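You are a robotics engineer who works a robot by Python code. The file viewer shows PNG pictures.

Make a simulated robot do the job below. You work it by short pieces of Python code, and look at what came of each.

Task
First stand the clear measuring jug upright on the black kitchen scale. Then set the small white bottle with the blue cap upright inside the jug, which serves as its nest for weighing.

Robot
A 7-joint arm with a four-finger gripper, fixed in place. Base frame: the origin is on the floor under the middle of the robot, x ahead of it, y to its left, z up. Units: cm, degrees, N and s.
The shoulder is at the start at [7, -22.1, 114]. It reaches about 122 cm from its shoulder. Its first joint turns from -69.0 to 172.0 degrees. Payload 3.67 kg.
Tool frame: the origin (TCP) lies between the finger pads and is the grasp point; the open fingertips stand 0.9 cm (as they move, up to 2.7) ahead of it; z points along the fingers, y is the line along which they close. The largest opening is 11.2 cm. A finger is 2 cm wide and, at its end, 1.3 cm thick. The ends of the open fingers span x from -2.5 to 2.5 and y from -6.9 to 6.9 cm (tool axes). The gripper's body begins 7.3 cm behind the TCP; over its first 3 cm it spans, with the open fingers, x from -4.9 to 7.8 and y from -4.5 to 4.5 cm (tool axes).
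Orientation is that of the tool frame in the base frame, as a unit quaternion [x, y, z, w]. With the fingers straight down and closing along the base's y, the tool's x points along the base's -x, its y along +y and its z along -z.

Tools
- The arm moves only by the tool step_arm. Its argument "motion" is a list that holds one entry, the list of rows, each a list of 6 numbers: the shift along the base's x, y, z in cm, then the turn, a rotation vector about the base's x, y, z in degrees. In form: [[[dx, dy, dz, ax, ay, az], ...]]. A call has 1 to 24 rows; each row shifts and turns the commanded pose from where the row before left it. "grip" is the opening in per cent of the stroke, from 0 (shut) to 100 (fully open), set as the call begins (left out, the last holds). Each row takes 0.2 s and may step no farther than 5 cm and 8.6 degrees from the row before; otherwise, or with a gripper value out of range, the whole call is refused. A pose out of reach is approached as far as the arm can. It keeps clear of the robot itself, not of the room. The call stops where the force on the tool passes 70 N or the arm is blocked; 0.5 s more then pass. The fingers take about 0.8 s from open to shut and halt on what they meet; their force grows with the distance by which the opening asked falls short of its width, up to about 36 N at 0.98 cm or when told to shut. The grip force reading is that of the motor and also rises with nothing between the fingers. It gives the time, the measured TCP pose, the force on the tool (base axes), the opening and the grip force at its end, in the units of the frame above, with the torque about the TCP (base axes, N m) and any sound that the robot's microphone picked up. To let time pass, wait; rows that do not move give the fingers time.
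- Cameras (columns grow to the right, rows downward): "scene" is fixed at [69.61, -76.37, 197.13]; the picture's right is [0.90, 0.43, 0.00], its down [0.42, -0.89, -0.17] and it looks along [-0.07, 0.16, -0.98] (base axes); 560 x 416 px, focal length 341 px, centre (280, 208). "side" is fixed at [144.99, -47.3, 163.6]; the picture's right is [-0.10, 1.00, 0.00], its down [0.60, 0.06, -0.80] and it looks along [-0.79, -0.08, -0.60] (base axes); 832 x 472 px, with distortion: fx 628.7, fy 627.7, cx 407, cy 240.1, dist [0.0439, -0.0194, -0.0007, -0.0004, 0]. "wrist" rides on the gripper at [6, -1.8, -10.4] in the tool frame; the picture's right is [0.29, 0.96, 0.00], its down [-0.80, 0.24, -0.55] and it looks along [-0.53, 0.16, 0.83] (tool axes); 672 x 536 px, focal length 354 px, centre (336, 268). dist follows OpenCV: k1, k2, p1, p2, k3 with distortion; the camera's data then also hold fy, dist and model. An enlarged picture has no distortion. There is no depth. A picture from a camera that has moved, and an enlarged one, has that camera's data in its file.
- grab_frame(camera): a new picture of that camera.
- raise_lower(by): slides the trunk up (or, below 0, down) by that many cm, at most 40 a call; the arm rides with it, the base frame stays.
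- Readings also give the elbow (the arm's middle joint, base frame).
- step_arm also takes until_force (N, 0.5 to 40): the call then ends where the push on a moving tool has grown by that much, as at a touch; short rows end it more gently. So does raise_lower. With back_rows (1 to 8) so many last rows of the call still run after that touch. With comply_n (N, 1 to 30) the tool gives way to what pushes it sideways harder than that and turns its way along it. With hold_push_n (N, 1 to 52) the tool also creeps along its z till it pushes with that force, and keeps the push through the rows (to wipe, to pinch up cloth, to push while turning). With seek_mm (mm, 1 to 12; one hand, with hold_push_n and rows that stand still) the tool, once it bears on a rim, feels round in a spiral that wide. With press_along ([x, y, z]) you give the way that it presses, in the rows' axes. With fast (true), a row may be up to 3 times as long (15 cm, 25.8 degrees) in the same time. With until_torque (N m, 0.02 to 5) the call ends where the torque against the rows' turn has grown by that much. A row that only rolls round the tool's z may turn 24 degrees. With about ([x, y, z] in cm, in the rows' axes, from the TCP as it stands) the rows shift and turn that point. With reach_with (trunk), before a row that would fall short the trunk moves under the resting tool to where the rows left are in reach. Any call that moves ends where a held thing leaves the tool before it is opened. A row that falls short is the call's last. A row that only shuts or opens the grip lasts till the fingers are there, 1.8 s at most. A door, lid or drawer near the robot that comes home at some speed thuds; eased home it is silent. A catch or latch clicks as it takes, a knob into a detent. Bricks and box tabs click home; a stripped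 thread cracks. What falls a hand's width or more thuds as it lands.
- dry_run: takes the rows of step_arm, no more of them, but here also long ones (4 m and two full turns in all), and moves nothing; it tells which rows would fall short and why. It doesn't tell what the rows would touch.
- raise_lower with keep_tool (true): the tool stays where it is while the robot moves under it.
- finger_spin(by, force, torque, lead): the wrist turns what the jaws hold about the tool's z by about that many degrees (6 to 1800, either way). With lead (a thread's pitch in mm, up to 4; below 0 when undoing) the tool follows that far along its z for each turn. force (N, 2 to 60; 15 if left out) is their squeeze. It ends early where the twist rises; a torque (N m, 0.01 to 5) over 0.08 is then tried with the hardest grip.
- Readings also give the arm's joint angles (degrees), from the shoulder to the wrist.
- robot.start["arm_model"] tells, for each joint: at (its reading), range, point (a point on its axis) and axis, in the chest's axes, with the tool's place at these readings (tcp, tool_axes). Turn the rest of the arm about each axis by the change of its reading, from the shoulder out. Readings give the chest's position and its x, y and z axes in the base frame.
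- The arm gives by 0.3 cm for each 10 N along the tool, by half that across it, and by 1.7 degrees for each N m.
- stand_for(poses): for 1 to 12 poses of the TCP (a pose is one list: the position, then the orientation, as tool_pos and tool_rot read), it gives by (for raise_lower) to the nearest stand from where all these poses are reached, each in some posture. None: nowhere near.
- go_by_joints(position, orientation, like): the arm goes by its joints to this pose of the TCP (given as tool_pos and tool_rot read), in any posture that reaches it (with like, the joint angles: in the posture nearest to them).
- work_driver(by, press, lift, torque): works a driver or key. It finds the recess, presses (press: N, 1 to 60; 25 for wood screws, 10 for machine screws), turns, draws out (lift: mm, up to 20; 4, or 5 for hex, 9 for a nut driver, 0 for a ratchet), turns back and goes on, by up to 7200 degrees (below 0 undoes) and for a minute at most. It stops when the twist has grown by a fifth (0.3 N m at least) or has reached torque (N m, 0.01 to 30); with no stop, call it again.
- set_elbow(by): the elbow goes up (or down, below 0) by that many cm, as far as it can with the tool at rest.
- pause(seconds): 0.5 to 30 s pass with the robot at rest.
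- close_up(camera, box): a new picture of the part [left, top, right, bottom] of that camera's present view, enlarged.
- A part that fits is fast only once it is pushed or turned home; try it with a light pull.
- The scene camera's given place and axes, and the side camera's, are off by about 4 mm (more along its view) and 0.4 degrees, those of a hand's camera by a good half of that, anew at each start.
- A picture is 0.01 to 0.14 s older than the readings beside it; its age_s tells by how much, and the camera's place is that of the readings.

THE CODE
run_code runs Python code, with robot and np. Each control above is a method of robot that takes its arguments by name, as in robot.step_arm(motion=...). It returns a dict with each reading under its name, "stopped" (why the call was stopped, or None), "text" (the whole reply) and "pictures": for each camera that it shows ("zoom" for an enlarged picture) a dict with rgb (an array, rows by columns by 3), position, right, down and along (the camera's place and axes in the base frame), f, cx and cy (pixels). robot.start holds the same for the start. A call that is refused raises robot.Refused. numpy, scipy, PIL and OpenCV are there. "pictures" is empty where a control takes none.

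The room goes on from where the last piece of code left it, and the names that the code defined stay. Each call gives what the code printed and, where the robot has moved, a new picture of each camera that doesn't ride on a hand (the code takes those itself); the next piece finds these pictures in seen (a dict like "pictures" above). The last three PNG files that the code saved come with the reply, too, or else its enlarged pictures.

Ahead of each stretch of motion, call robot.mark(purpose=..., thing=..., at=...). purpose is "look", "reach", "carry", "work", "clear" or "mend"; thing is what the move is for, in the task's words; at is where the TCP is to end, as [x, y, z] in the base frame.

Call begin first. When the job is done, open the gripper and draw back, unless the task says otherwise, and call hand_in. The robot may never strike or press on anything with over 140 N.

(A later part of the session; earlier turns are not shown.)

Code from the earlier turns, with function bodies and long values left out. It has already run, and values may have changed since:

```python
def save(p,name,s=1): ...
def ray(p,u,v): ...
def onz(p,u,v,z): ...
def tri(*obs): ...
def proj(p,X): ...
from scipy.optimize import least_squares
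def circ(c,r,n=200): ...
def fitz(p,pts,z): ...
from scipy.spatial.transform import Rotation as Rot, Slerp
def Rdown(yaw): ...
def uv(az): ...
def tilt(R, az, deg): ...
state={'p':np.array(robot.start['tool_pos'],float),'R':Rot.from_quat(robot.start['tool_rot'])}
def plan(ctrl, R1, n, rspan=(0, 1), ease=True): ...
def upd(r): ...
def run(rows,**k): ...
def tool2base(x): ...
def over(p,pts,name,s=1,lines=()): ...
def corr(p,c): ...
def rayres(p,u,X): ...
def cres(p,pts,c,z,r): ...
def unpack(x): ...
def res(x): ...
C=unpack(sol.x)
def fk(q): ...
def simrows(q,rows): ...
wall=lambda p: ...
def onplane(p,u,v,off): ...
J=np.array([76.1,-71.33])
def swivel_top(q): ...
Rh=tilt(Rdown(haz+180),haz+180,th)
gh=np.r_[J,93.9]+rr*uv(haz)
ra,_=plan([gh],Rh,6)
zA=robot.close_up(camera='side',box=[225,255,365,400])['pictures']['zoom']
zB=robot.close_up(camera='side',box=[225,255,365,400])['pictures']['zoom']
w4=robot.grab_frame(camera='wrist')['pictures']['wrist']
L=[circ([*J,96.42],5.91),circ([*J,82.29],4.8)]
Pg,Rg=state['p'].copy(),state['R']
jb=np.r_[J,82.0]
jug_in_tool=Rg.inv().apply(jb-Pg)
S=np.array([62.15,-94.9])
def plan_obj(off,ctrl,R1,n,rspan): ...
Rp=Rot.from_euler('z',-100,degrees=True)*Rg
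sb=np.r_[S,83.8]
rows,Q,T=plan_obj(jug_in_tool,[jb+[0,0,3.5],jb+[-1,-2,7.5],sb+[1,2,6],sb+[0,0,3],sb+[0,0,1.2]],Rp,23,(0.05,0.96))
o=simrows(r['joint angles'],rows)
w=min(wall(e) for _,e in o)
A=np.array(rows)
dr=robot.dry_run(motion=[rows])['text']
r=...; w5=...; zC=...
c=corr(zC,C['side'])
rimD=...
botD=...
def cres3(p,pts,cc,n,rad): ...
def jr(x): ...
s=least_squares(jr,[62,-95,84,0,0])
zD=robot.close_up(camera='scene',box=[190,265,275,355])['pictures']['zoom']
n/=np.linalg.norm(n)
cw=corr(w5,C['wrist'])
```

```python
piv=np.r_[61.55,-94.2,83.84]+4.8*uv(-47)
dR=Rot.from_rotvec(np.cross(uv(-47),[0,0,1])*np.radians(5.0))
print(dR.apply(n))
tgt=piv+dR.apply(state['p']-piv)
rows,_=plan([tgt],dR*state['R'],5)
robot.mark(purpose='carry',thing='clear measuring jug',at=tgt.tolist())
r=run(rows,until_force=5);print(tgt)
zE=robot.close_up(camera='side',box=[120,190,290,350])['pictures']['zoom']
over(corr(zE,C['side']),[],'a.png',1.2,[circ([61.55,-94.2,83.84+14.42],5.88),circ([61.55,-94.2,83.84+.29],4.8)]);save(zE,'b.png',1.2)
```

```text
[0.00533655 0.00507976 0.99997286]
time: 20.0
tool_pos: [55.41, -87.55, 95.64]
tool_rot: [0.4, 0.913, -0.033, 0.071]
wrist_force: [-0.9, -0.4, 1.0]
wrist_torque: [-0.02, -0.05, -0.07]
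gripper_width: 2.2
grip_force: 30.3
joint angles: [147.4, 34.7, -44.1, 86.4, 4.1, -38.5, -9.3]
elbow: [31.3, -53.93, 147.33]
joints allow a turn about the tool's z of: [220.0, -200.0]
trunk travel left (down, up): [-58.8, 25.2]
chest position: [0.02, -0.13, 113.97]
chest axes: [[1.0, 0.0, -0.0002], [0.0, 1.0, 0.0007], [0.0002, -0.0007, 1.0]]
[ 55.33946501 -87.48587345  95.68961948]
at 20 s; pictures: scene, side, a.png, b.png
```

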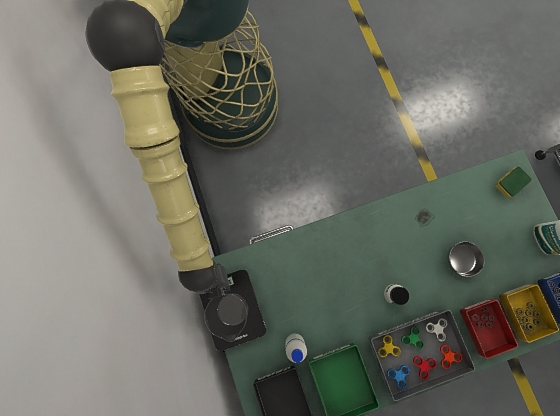

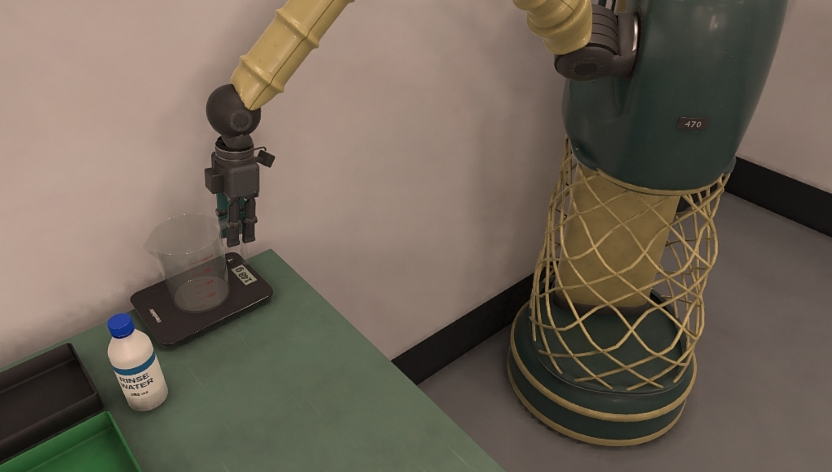

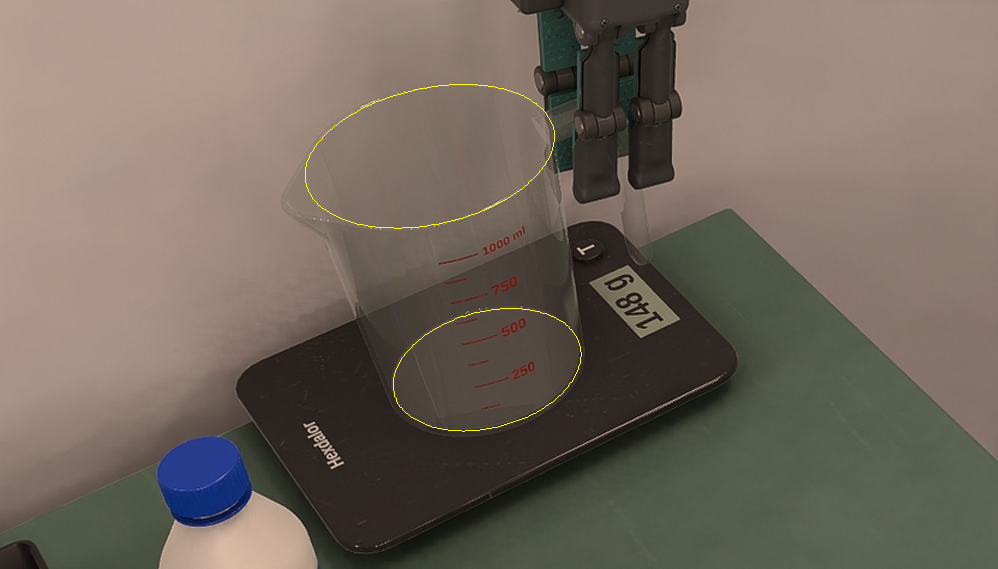

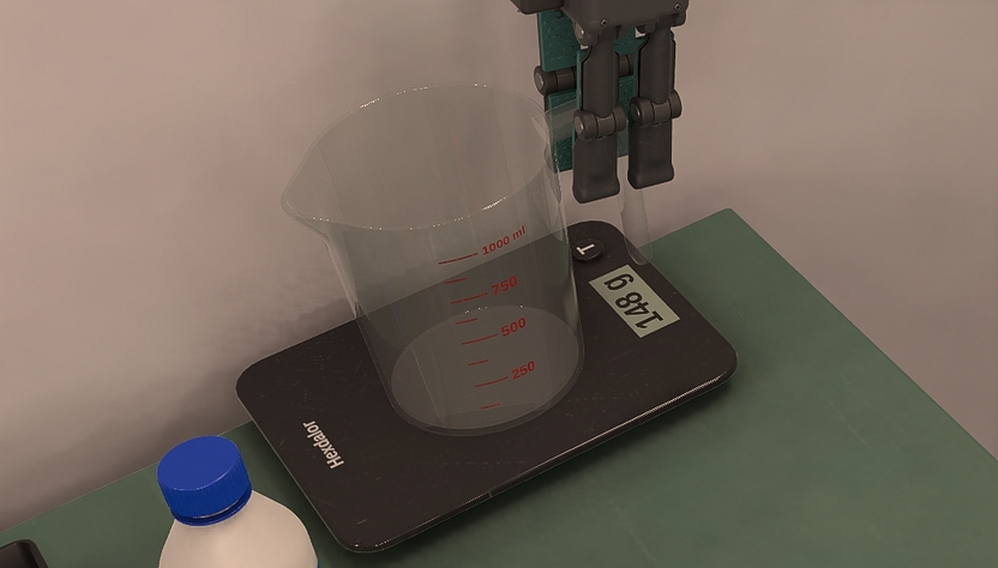

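```python
capc=np.array([83.87,-95.23,98.05])
Rb=tilt(Rdown(-46),-46,40)
cap_in_tool=np.array([1.35,0,1.5])
gb=capc-Rb.apply(cap_in_tool);preb=gb-Rb.apply([0,0,5.5])
p=state['p'].copy();up=-state['R'].apply([0,0,1])
rows,Q=plan([p+6*up,p+11*up+[1.5,0.5,0],preb+[-6,5,3],preb],Rb,16,rspan=(0.15,1))
o=simrows(r['joint angles'],rows);w=min(wall(e) for _,e in o);A=np.array(rows)
print(Q.round(1),w,np.linalg.norm(A[:,:3],axis=1).max(),np.linalg.norm(A[:,3:],axis=1).max())
dr=robot.dry_run(motion=[rows+[[*(gb-preb),0,0,0]]])['text'];print(dr)
if w>13 and dr.startswith('every'):
    robot.mark(purpose='clear',thing='clear measuring jug',at=p.tolist())
    r=run([[0]*6],grip=55)
    robot.mark(purpose='reach',thing='small white bottle with the blue cap',at=gb.tolist())
    r=run(rows);print(preb)
    w6=robot.grab_frame(camera='wrist')['pictures']['wrist']
    over(corr(w6,C['wrist']),[],'w.png',1.5,[circ(capc+[0,0,.8],1.59)])
    zF=robot.close_up(camera='side',box=[100,190,290,420])['pictures']['zoom']
    over(corr(zF,C['side']),[],'a.png',1.2,[circ([61.55,-94.2,83.84+14.42],5.88),circ([61.55,-94.2,83.84+.29],4.8)])
```

```text
[[ 55.4 -87.6  95.6]
 [ 55.4 -87.5  96. ]
 [ 55.3 -87.4  97. ]
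 [ 55.1 -87.2  98.7]
 [ 55.1 -86.8 101. ]
 [ 55.2 -86.4 103.8]
 [ 57.5 -86.1 105.8]
 [ 60.9 -86.3 106.5]
 [ 64.5 -86.6 106.8]
 [ 68.1 -87.1 106.9]
 [ 71.5 -87.8 106.8]
 [ 74.6 -88.8 106.4]
 [ 77.1 -89.9 105.9]
 [ 79.1 -91.  105.3]
 [ 80.4 -91.9 104.8]
 [ 81.2 -92.5 104.4]
 [ 81.5 -92.7 104.3]] 19.489746807073463 3.6322402771471745 3.5633390820931057
every row is in reach
time: 20.8
tool_pos: [55.46, -87.53, 95.54]
tool_rot: [0.401, 0.913, -0.03, 0.073]
wrist_force: [0.3, -0.4, 0.1]
mean force: [-0.3, -0.13, 0.02]
wrist_torque: [0.02, 0.0, -0.02]
gripper_width: 6.13
grip_force: 0.1
joint angles: [147.7, 35.0, -44.0, 86.5, 4.2, -38.4, -9.5]
elbow: [31.1, -54.03, 147.36]
joints allow a turn about the tool's z of: [220.0, -200.0]
trunk travel left (down, up): [-58.8, 25.2]
chest position: [0.02, -0.15, 113.97]
chest axes: [[1.0, 0.0001, -0.0002], [-0.0001, 1.0, 0.0009], [0.0002, -0.0009, 1.0]]
time: 24.9
tool_pos: [81.37, -92.72, 104.38]
tool_rot: [0.368, 0.865, -0.133, 0.314]
wrist_force: [-0.5, 0.1, -0.4]
wrist_torque: [0.03, 0.03, 0.01]
gripper_width: 6.13
grip_force: 0.0
joint angles: [132.4, 31.1, -32.7, 64.2, 8.6, -21.6, -2.1]
elbow: [41.04, -50.77, 140.87]
joints allow a turn about the tool's z of: [210.0, -210.0]
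trunk travel left (down, up): [-58.8, 25.2]
chest position: [0.04, -0.16, 113.97]
chest axes: [[1.0, 0.0, -0.0004], [0.0, 1.0, 0.0009], [0.0004, -0.0009, 1.0]]
[ 81.46276334 -92.73723347 104.28007437]
at 25 s; pictures: scene, side, w.png, a.png
```

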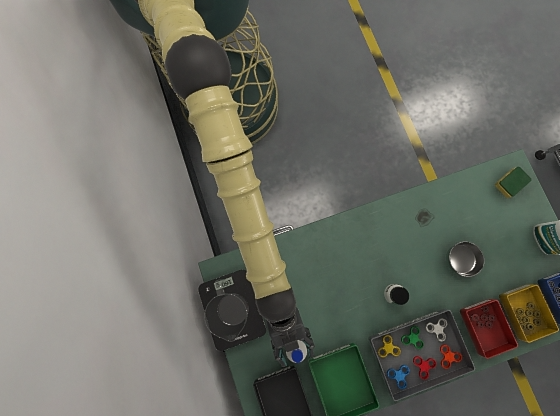

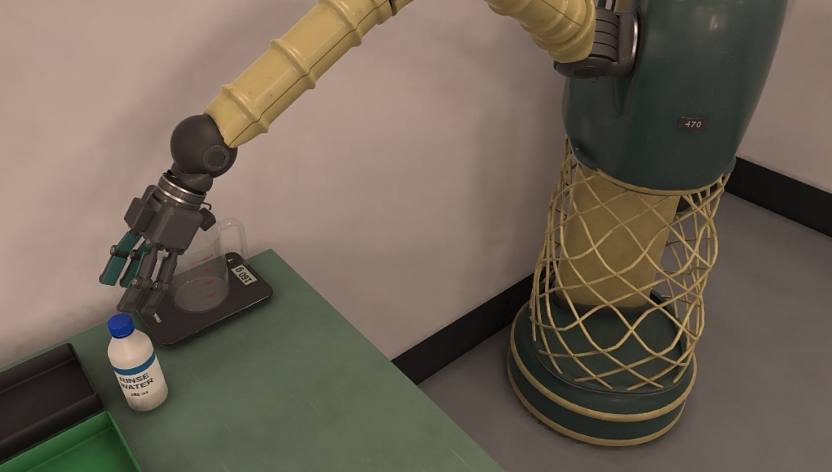

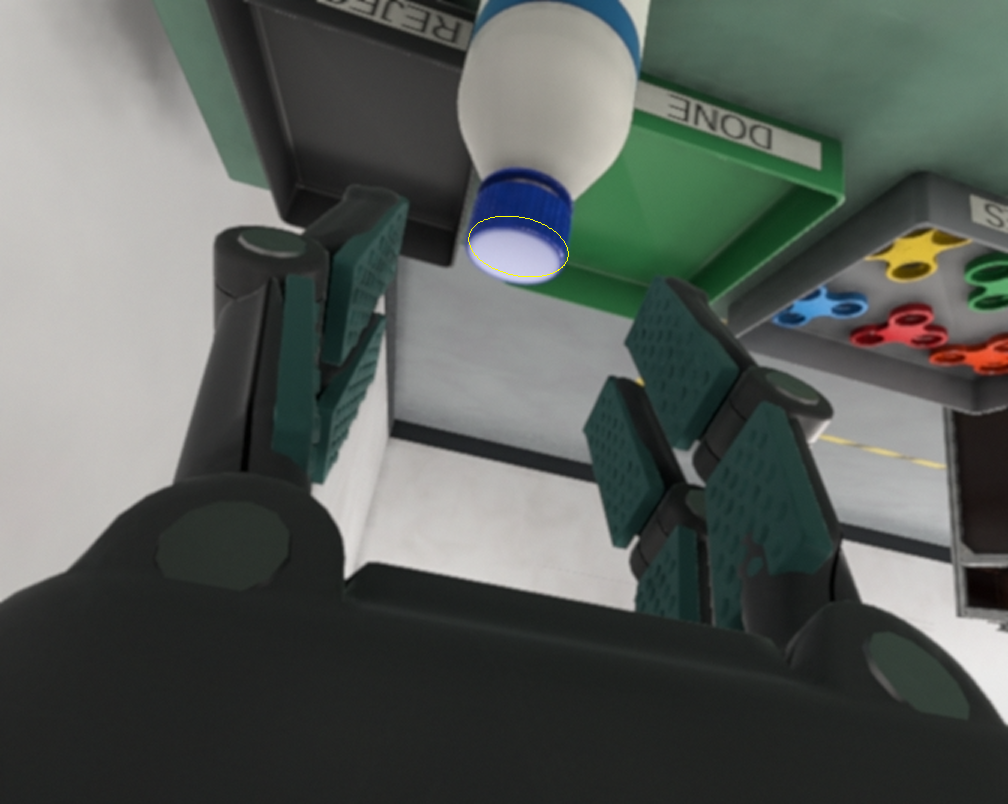

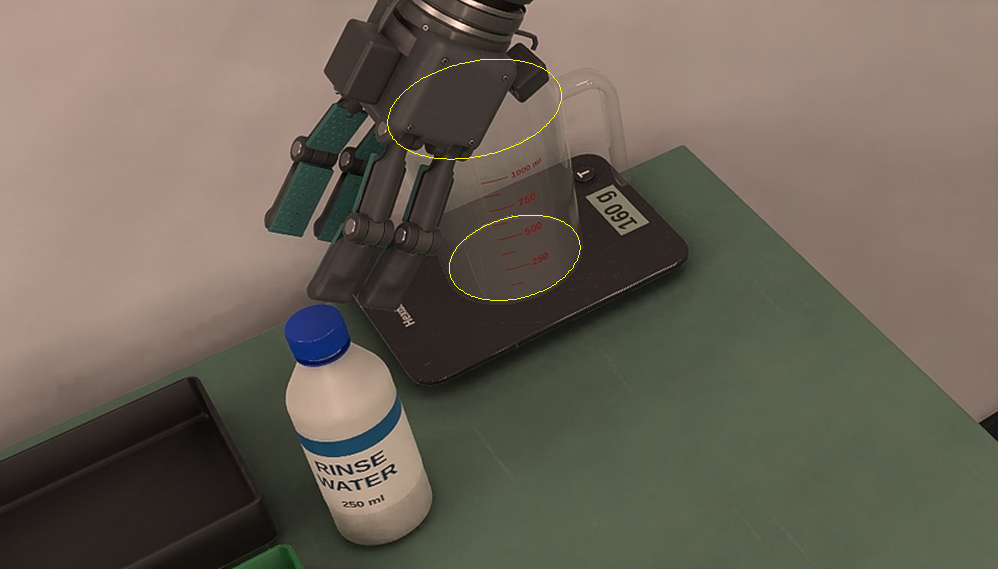

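```python
cw=corr(w6,C['wrist']);top=capc+[0,0,.8]
o_,d_=ray(cw,518/1.5,253/1.5);top2=o_+d_*((top-o_)@d_);print(top2-top)
capc=capc+0.8*(top2-top)
gb=capc-Rb.apply(cap_in_tool)
robot.mark(purpose='reach',thing='small white bottle with the blue cap',at=gb.tolist())
rows,_=plan([gb],Rb,6)
r=run(rows);print(gb)
if np.linalg.norm(r['wrist_force'])<4:
    r=run([[0]*6],grip=17)
w7=robot.grab_frame(camera='wrist')['pictures']['wrist'];save(w7,'w.png',1.3)
zG=robot.close_up(camera='side',box=[85,270,200,420])['pictures']['zoom'];save(zG,'a.png',1.2)
zH=robot.close_up(camera='scene',box=[190,265,275,355])['pictures']['zoom']
over(corr(zH,C['scene']),[],'b.png',1.6,[circ([61.55,-94.2,83.84+14.42],5.88),circ([61.55,-94.2,83.84+.29],4.8)])
```

```text
[ 0.07798358 -0.01487075  0.10830315]
time: 26.5
tool_pos: [84.16, -95.38, 100.03]
tool_rot: [0.363, 0.866, -0.133, 0.316]
wrist_force: [0.3, 0.1, -0.3]
wrist_torque: [-0.01, -0.01, -0.02]
gripper_width: 6.13
grip_force: 0.0
joint angles: [125.0, 34.4, -29.0, 55.4, 9.0, -23.0, -2.5]
elbow: [43.12, -53.04, 135.02]
joints allow a turn about the tool's z of: [200.0, -210.0]
trunk travel left (down, up): [-58.8, 25.2]
chest position: [0.04, -0.15, 113.97]
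chest axes: [[1.0, 0.0, -0.0004], [0.0, 1.0, 0.0009], [0.0004, -0.0009, 1.0]]
[ 83.98099808 -95.29223498 100.15347245]
time: 27.3
tool_pos: [84.07, -95.33, 100.2]
tool_rot: [0.364, 0.866, -0.132, 0.317]
wrist_force: [-0.3, 0.0, 3.4]
mean force: [0.05, -0.02, 1.32]
wrist_torque: [0.05, -0.04, 0.01]
gripper_width: 3.13
grip_force: 35.9
joint angles: [125.2, 34.4, -28.9, 55.5, 9.0, -23.1, -2.5]
elbow: [43.37, -53.23, 135.75]
joints allow a turn about the tool's z of: [200.0, -210.0]
trunk travel left (down, up): [-58.8, 25.2]
chest position: [0.02, -0.14, 113.98]
chest axes: [[1.0, 0.0, -0.0002], [0.0, 1.0, 0.0007], [0.0002, -0.0007, 1.0]]
at 27 s; pictures: scene, side, w.png, a.png, b.png
```

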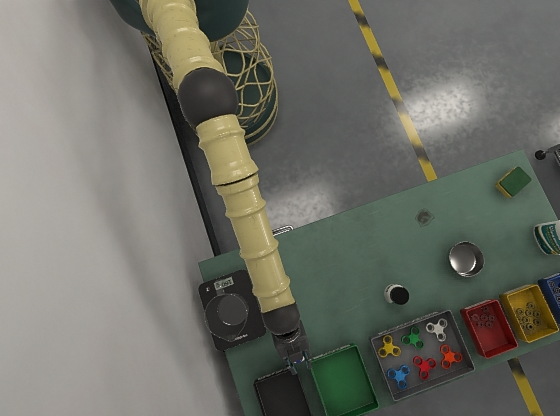

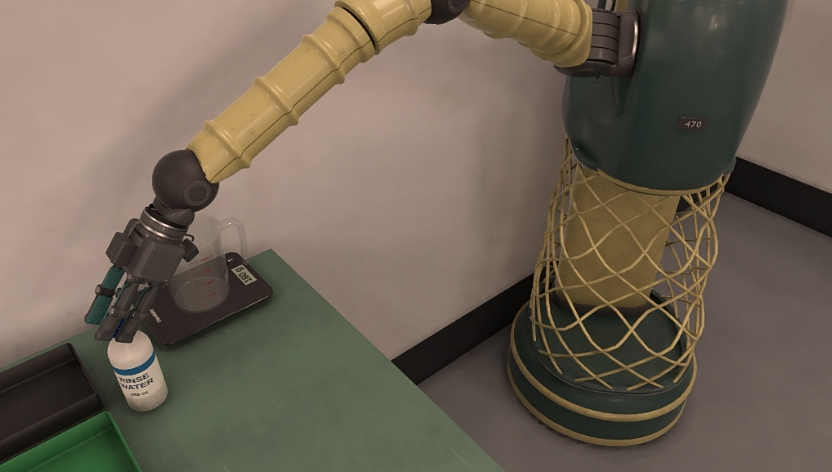

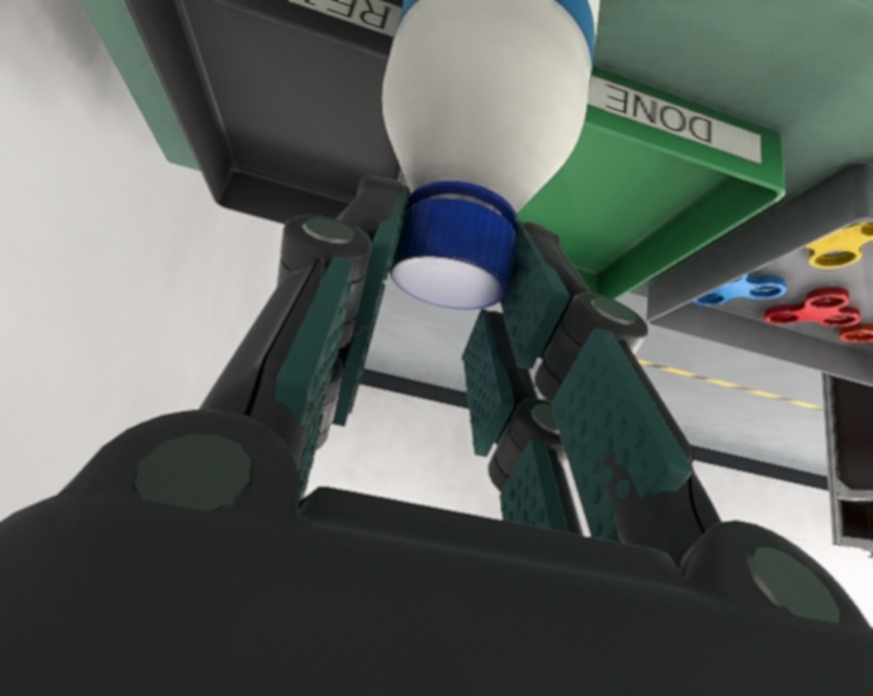

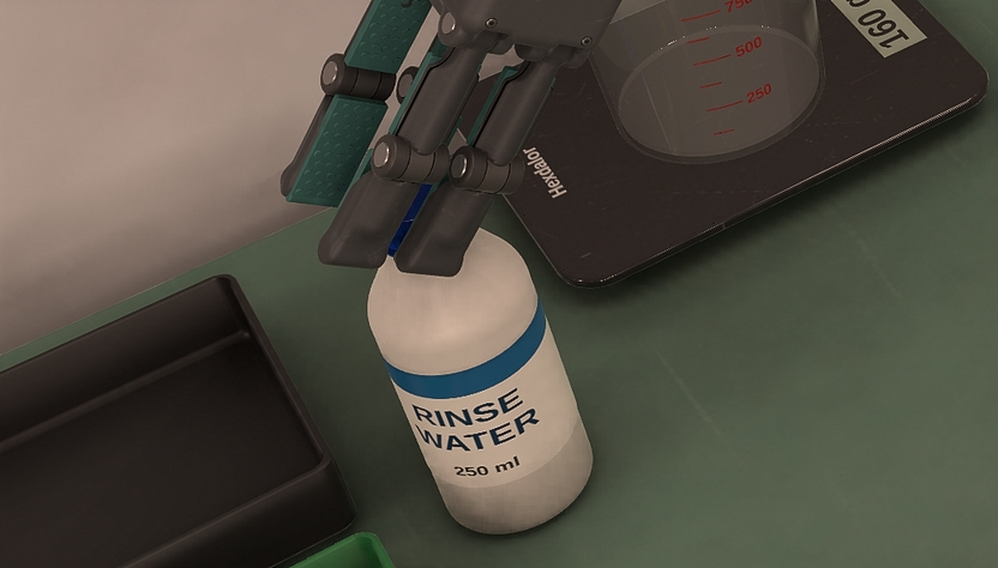

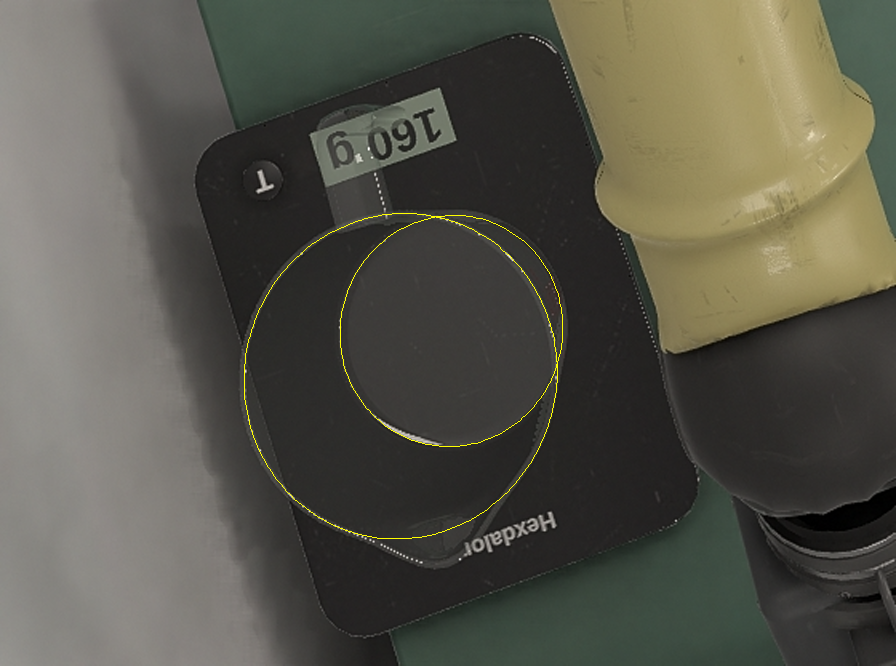

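```python
Pb,Rbg=state['p'].copy(),state['R']
bb0=np.r_[capc[:2],82.0];bot_in_tool=Rbg.inv().apply(bb0-Pb)
JS=np.array([61.52,-94.22])
Rq=Rot.from_euler('z',-9,degrees=True)*Rbg
end=np.r_[JS,100.3]
rows,Q,T=plan_obj(bot_in_tool,[bb0+[0,0,7],np.array([76.5,-91.5,101.5]),np.array([64,-93.5,102.3]),end],Rq,20,(0.15,0.95))
o=simrows(r['joint angles'],rows);w=min(wall(e) for _,e in o)
print(np.c_[Q,np.linalg.norm(Q[:,:2]-JS,axis=1)].round(1),w,min(q[3] for q,_ in o))
dr=robot.dry_run(motion=[rows+[[0,0,-16,0,0,0]]])['text'];print(dr)
ok=all(q[2]>100 or np.linalg.norm(q[:2]-JS)>11 for q in Q)
if ok and w>13 and dr.startswith('every'):
    robot.mark(purpose='carry',thing='small white bottle with the blue cap',at=(T[-1]-[0,0,16.1]).tolist())
    r=run(rows);print(T[-1])
    mvb=lambda X:state['p']+(state['R']*Rbg.inv()).apply(X-Pb)
    LB=lambda:[mvb(circ(bb0+[0,0,.4],2.95)),mvb(circ(bb0+[0,0,11],2.95)),circ([*JS,98.26],5.88),circ([*JS,84.13],4.8)]
    w8=robot.grab_frame(camera='wrist')['pictures']['wrist'];save(w8,'w.png',1.3)
    zG=robot.close_up(camera='side',box=[100,130,280,330])['pictures']['zoom'];over(corr(zG,C['side']),[],'a.png',1.3,LB())
    zH=robot.close_up(camera='scene',box=[180,270,270,360])['pictures']['zoom'];over(corr(zH,C['scene']),[],'b.png',1.4,LB())
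```

```text
[[ 83.9 -95.2  82.   22.4]
 [ 83.9 -95.2  82.2  22.4]
 [ 83.9 -95.2  82.9  22.4]
 [ 83.9 -95.2  84.   22.4]
 [ 83.7 -95.1  85.4  22.2]
 [ 83.4 -95.   87.2  21.9]
 [ 82.9 -94.7  89.3  21.4]
 [ 82.1 -94.3  91.5  20.6]
 [ 81.  -93.8  93.8  19.5]
 [ 79.7 -93.1  96.1  18.2]
 [ 77.9 -92.6  98.3  16.5]
 [ 75.8 -92.2 100.1  14.4]
 [ 73.4 -92.2 101.3  12. ]
 [ 70.8 -92.4 101.8   9.5]
 [ 68.5 -92.8 102.    7.1]
 [ 66.4 -93.2 101.9   4.9]
 [ 64.6 -93.5 101.6   3.1]
 [ 63.2 -93.8 101.2   1.7]
 [ 62.2 -94.  100.8   0.7]
 [ 61.7 -94.2 100.4   0.2]
 [ 61.5 -94.2 100.3   0. ]] 22.255324451497426 55.445144941483086
every row is in reach
time: 31.6
tool_pos: [61.67, -94.37, 118.3]
tool_rot: [0.429, 0.834, -0.16, 0.306]
wrist_force: [-0.2, -0.8, -2.6]
wrist_torque: [0.03, 0.01, 0.0]
gripper_width: 3.08
grip_force: 35.0
joint angles: [155.7, 24.8, -49.1, 84.5, 4.8, -21.1, -1.5]
elbow: [28.08, -46.62, 155.16]
joints allow a turn about the tool's z of: [220.0, -210.0]
trunk travel left (down, up): [-58.8, 25.2]
chest position: [0.04, -0.16, 113.97]
chest axes: [[1.0, 0.0, -0.0004], [0.0, 1.0, 0.001], [0.0004, -0.001, 1.0]]
[ 61.64213648 -94.32854613 118.5       ]
at 32 s; pictures: scene, side, w.png, a.png, b.png
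```

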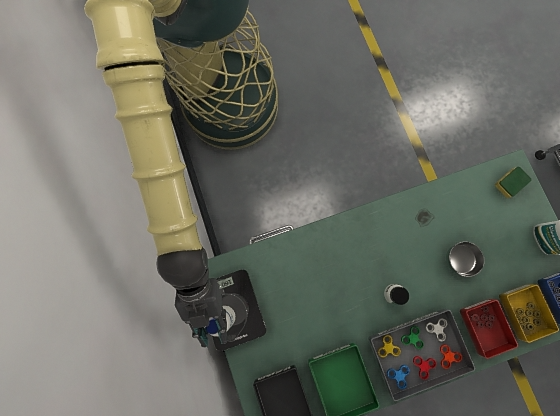

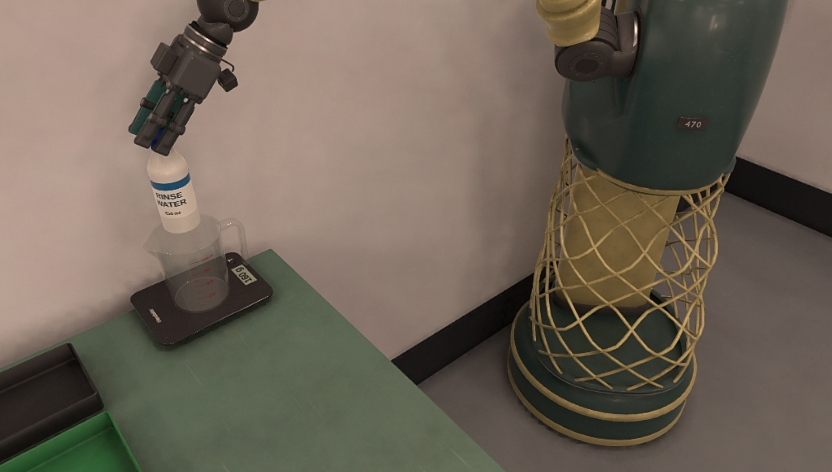

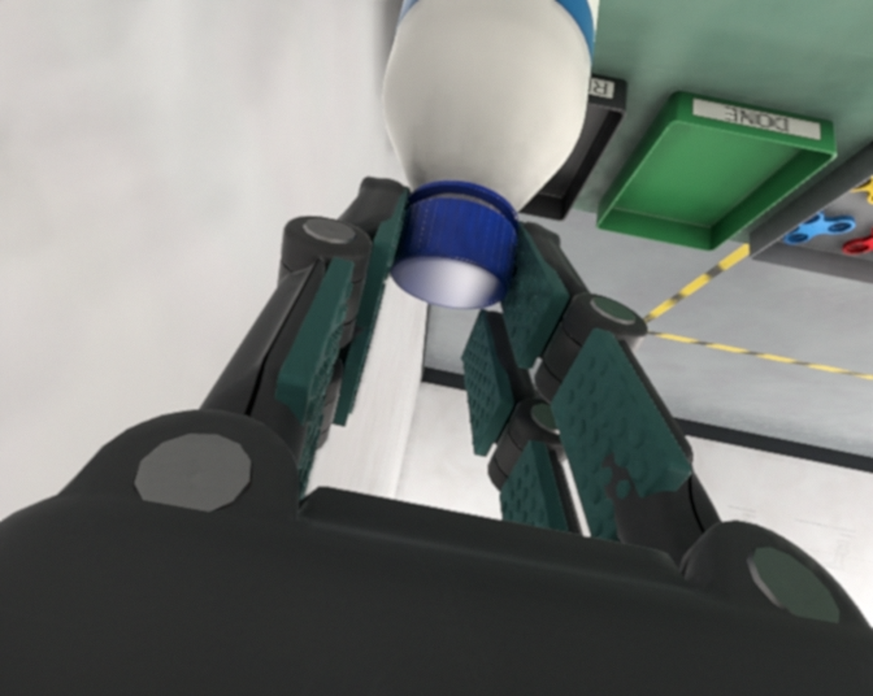

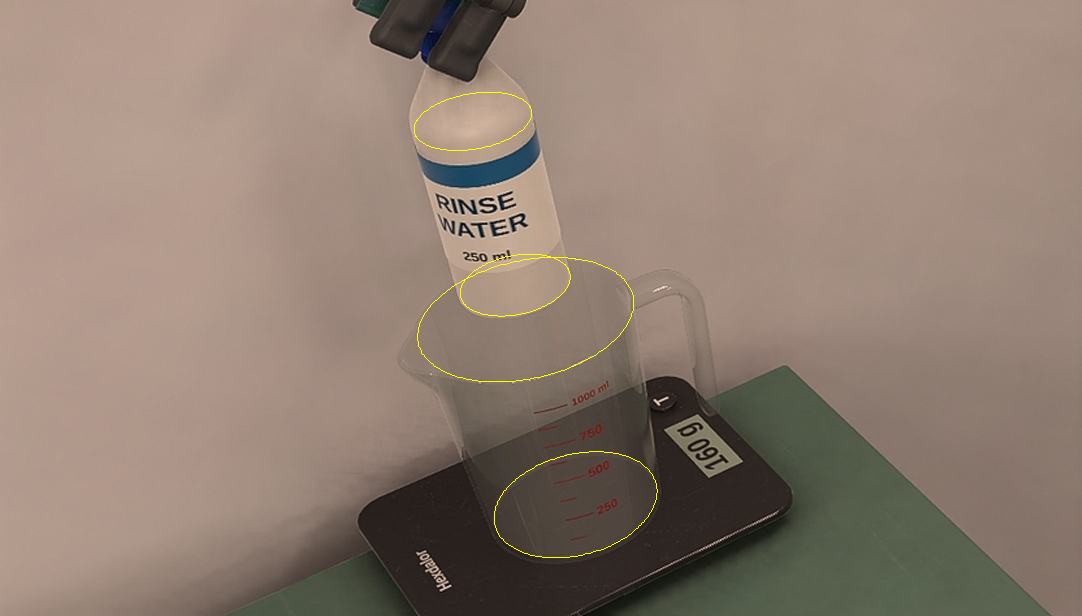

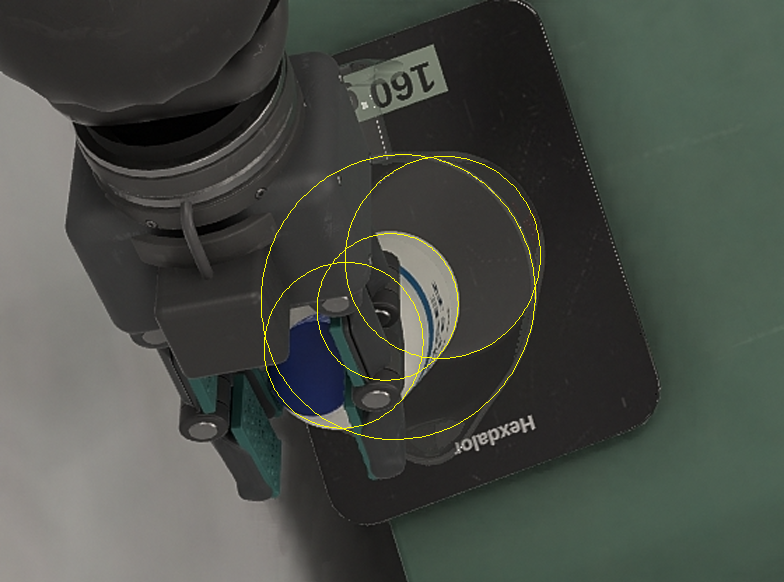

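```python
fin=np.r_[T[-1][:2],Pb[2]+2.1]
robot.mark(purpose='carry',thing='small white bottle with the blue cap',at=fin.tolist())
rows,_=plan([fin+[0,0,1.1]],Rq,10)
r=run(rows)
r=run([[0,0,-0.2,0,0,0]]*8,until_force=2.5)
zG=robot.close_up(camera='side',box=[110,170,290,350])['pictures']['zoom'];over(corr(zG,C['side']),[],'a.png',1.3,LB());save(zG,'b.png',1.3)
print(fin,mvb(bb0))
```

```text
time: 34.1
tool_pos: [61.59, -94.25, 103.43]
tool_rot: [0.432, 0.834, -0.155, 0.305]
wrist_force: [0.2, 0.8, -1.3]
wrist_torque: [-0.05, -0.03, 0.02]
gripper_width: 3.08
grip_force: 36.5
joint angles: [149.6, 31.5, -44.8, 89.2, 5.0, -8.1, -1.9]
elbow: [31.06, -51.26, 149.88]
joints allow a turn about the tool's z of: [230.0, -230.0]
trunk travel left (down, up): [-58.8, 25.2]
chest position: [0.04, -0.17, 113.97]
chest axes: [[1.0, 0.0, -0.0004], [0.0, 1.0, 0.0011], [0.0004, -0.0011, 1.0]]
time: 36.0
tool_pos: [61.6, -94.35, 102.4]
tool_rot: [0.432, 0.835, -0.154, 0.305]
wrist_force: [0.4, -0.8, -2.8]
wrist_torque: [-0.02, 0.0, -0.03]
gripper_width: 3.08
grip_force: 36.2
joint angles: [149.1, 32.1, -44.5, 89.4, 4.9, -7.3, -2.0]
elbow: [31.04, -51.91, 149.28]
joints allow a turn about the tool's z of: [230.0, -240.0]
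trunk travel left (down, up): [-58.8, 25.2]
chest position: [0.03, -0.17, 113.97]
chest axes: [[1.0, 0.0, -0.0003], [0.0, 1.0, 0.001], [0.0003, -0.001, 1.0]]
stopped in row 7: the force on the tool changed by as much as was asked; the commanded pose now lies on the row's line, as far along as the tool got
[ 61.64213648 -94.32854613 102.3       ] [ 61.50049005 -94.14172199  84.2007303 ]
at 36 s; pictures: scene, side, a.png, b.png
```

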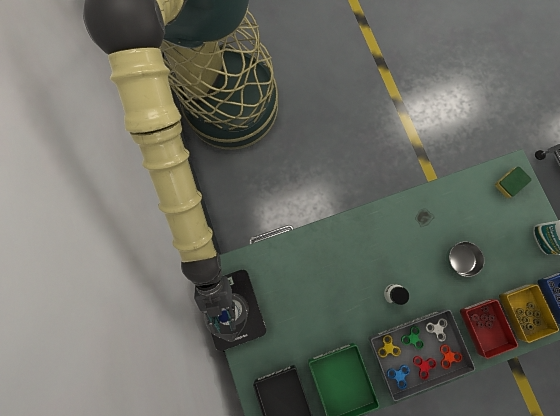

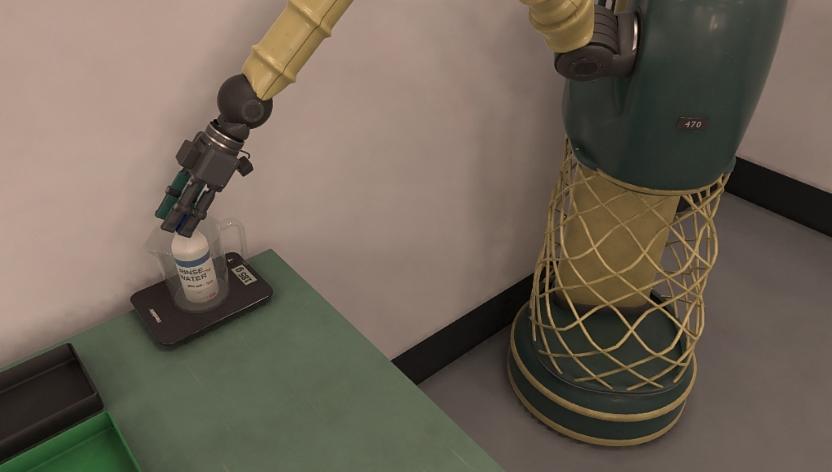

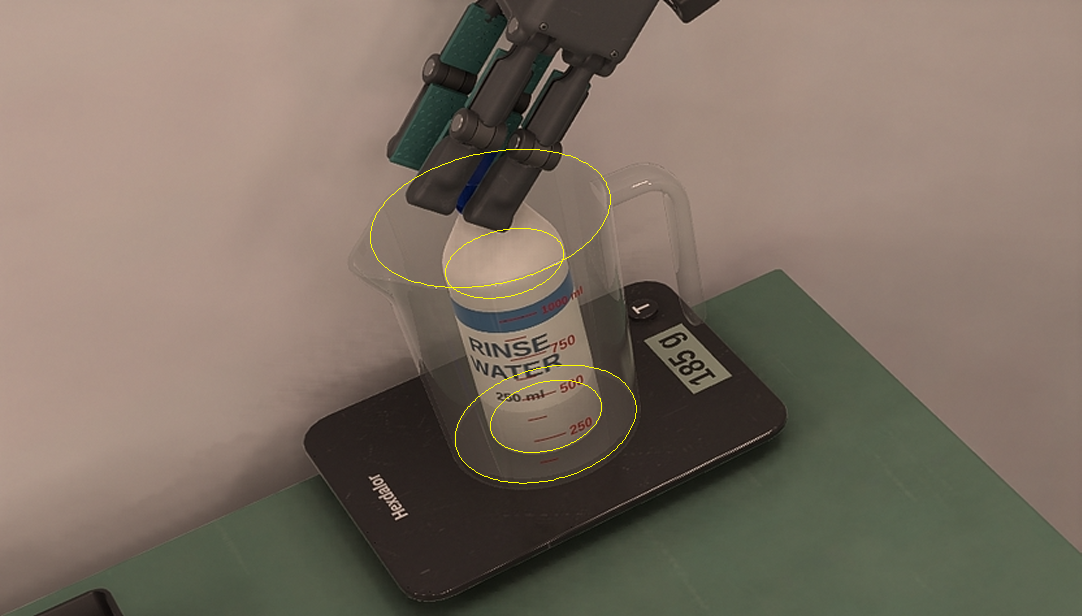

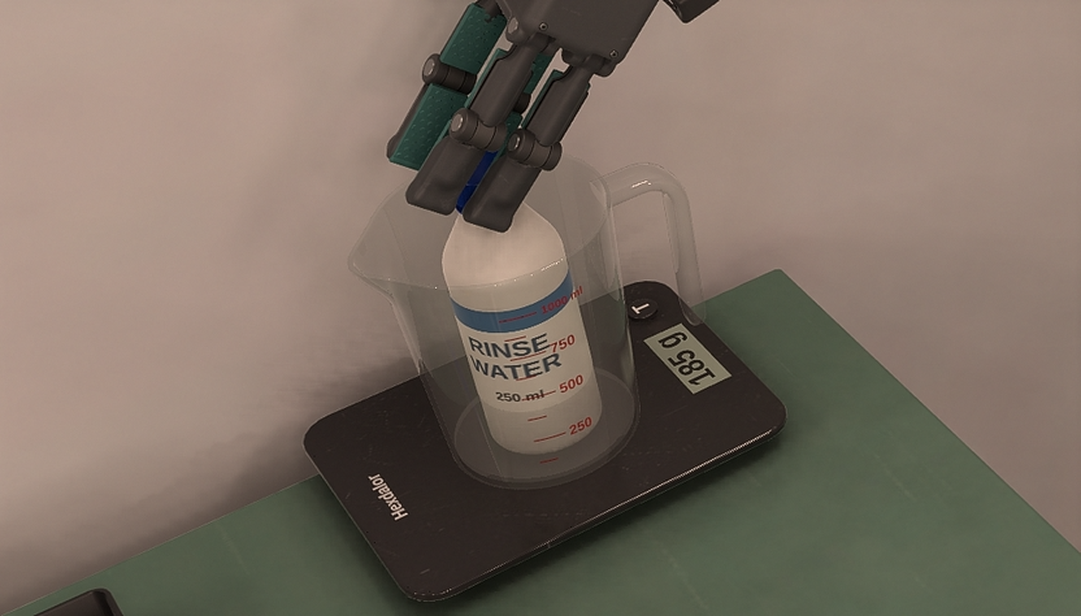

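```python
p=state['p'].copy();up=-state['R'].apply([0,0,1])
endp=p+np.array([-1,12,13])
rows,Q=plan([p+4*up+[0,0,1],p+9*up+[0,0,2],endp],state['R'],10)
o=simrows(r['joint angles'],rows);w=min(wall(e) for _,e in o)
dr=robot.dry_run(motion=[rows])['text'];print(w,dr,o[-1][0].round())
robot.mark(purpose='clear',thing='small white bottle with the blue cap',at=endp.tolist())
r=run([[0]*6],grip=58)
if w>13 and dr.startswith('every'): r=run(rows)
zG=robot.close_up(camera='side',box=[110,170,290,350])['pictures']['zoom']
zH=robot.close_up(camera='scene',box=[190,262,275,355])['pictures']['zoom']
```

```text
20.63577127480553 every row is in reach [158.  15. -47. 102.   7. -12.   2.]
time: 36.6
tool_pos: [61.57, -94.34, 102.44]
tool_rot: [0.432, 0.834, -0.155, 0.305]
wrist_force: [1.6, 0.5, -0.1]
mean force: [-0.33, -0.2, -0.6]
wrist_torque: [-0.01, 0.01, 0.02]
gripper_width: 6.55
grip_force: 0.1
joint angles: [149.0, 32.1, -44.5, 89.3, 4.9, -7.3, -1.9]
elbow: [31.22, -51.77, 149.48]
joints allow a turn about the tool's z of: [230.0, -240.0]
trunk travel left (down, up): [-58.8, 25.2]
chest position: [0.03, -0.15, 113.97]
chest axes: [[1.0, 0.0, -0.0003], [0.0, 1.0, 0.0009], [0.0003, -0.0009, 1.0]]
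time: 39.5
tool_pos: [60.68, -82.18, 115.32]
tool_rot: [0.432, 0.834, -0.155, 0.305]
wrist_force: [-0.4, 0.9, 0.5]
wrist_torque: [0.03, 0.02, 0.03]
gripper_width: 6.55
grip_force: 0.1
joint angles: [157.6, 15.2, -47.2, 101.7, 7.1, -12.4, 1.9]
elbow: [27.92, -38.41, 158.73]
joints allow a turn about the tool's z of: [220.0, -230.0]
trunk travel left (down, up): [-58.8, 25.2]
chest position: [0.02, -0.12, 113.97]
chest axes: [[1.0, 0.0001, -0.0002], [-0.0001, 1.0, 0.0006], [0.0002, -0.0006, 1.0]]
at 40 s; pictures: scene, side, 116_zoom.png, 117_zoom.png
```

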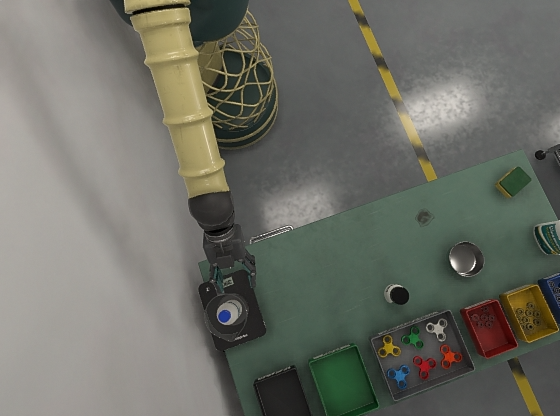

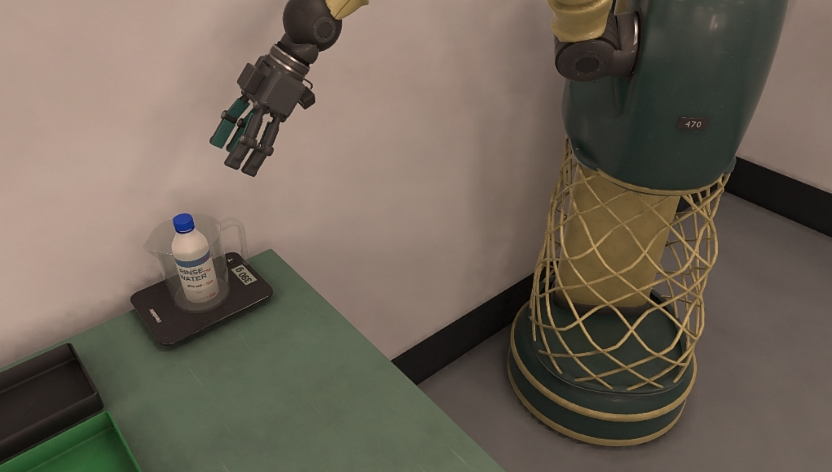

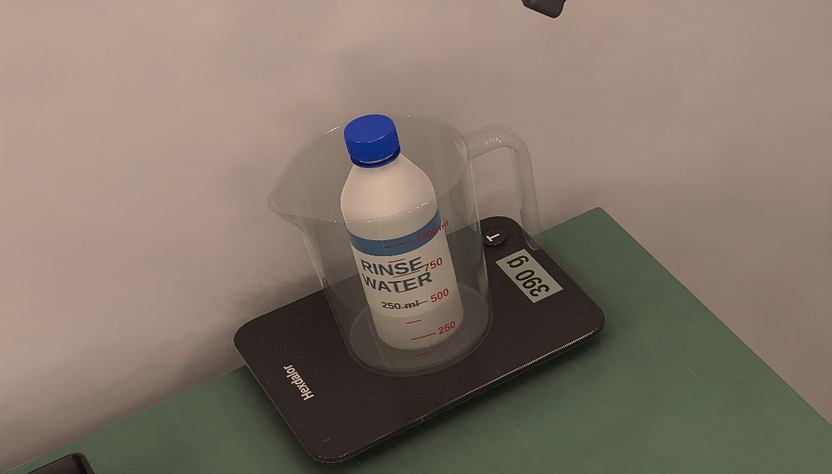

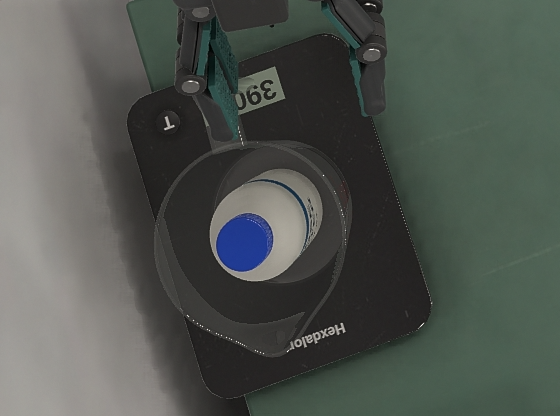

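Request:
hand_in()

```text
Handed in.
```

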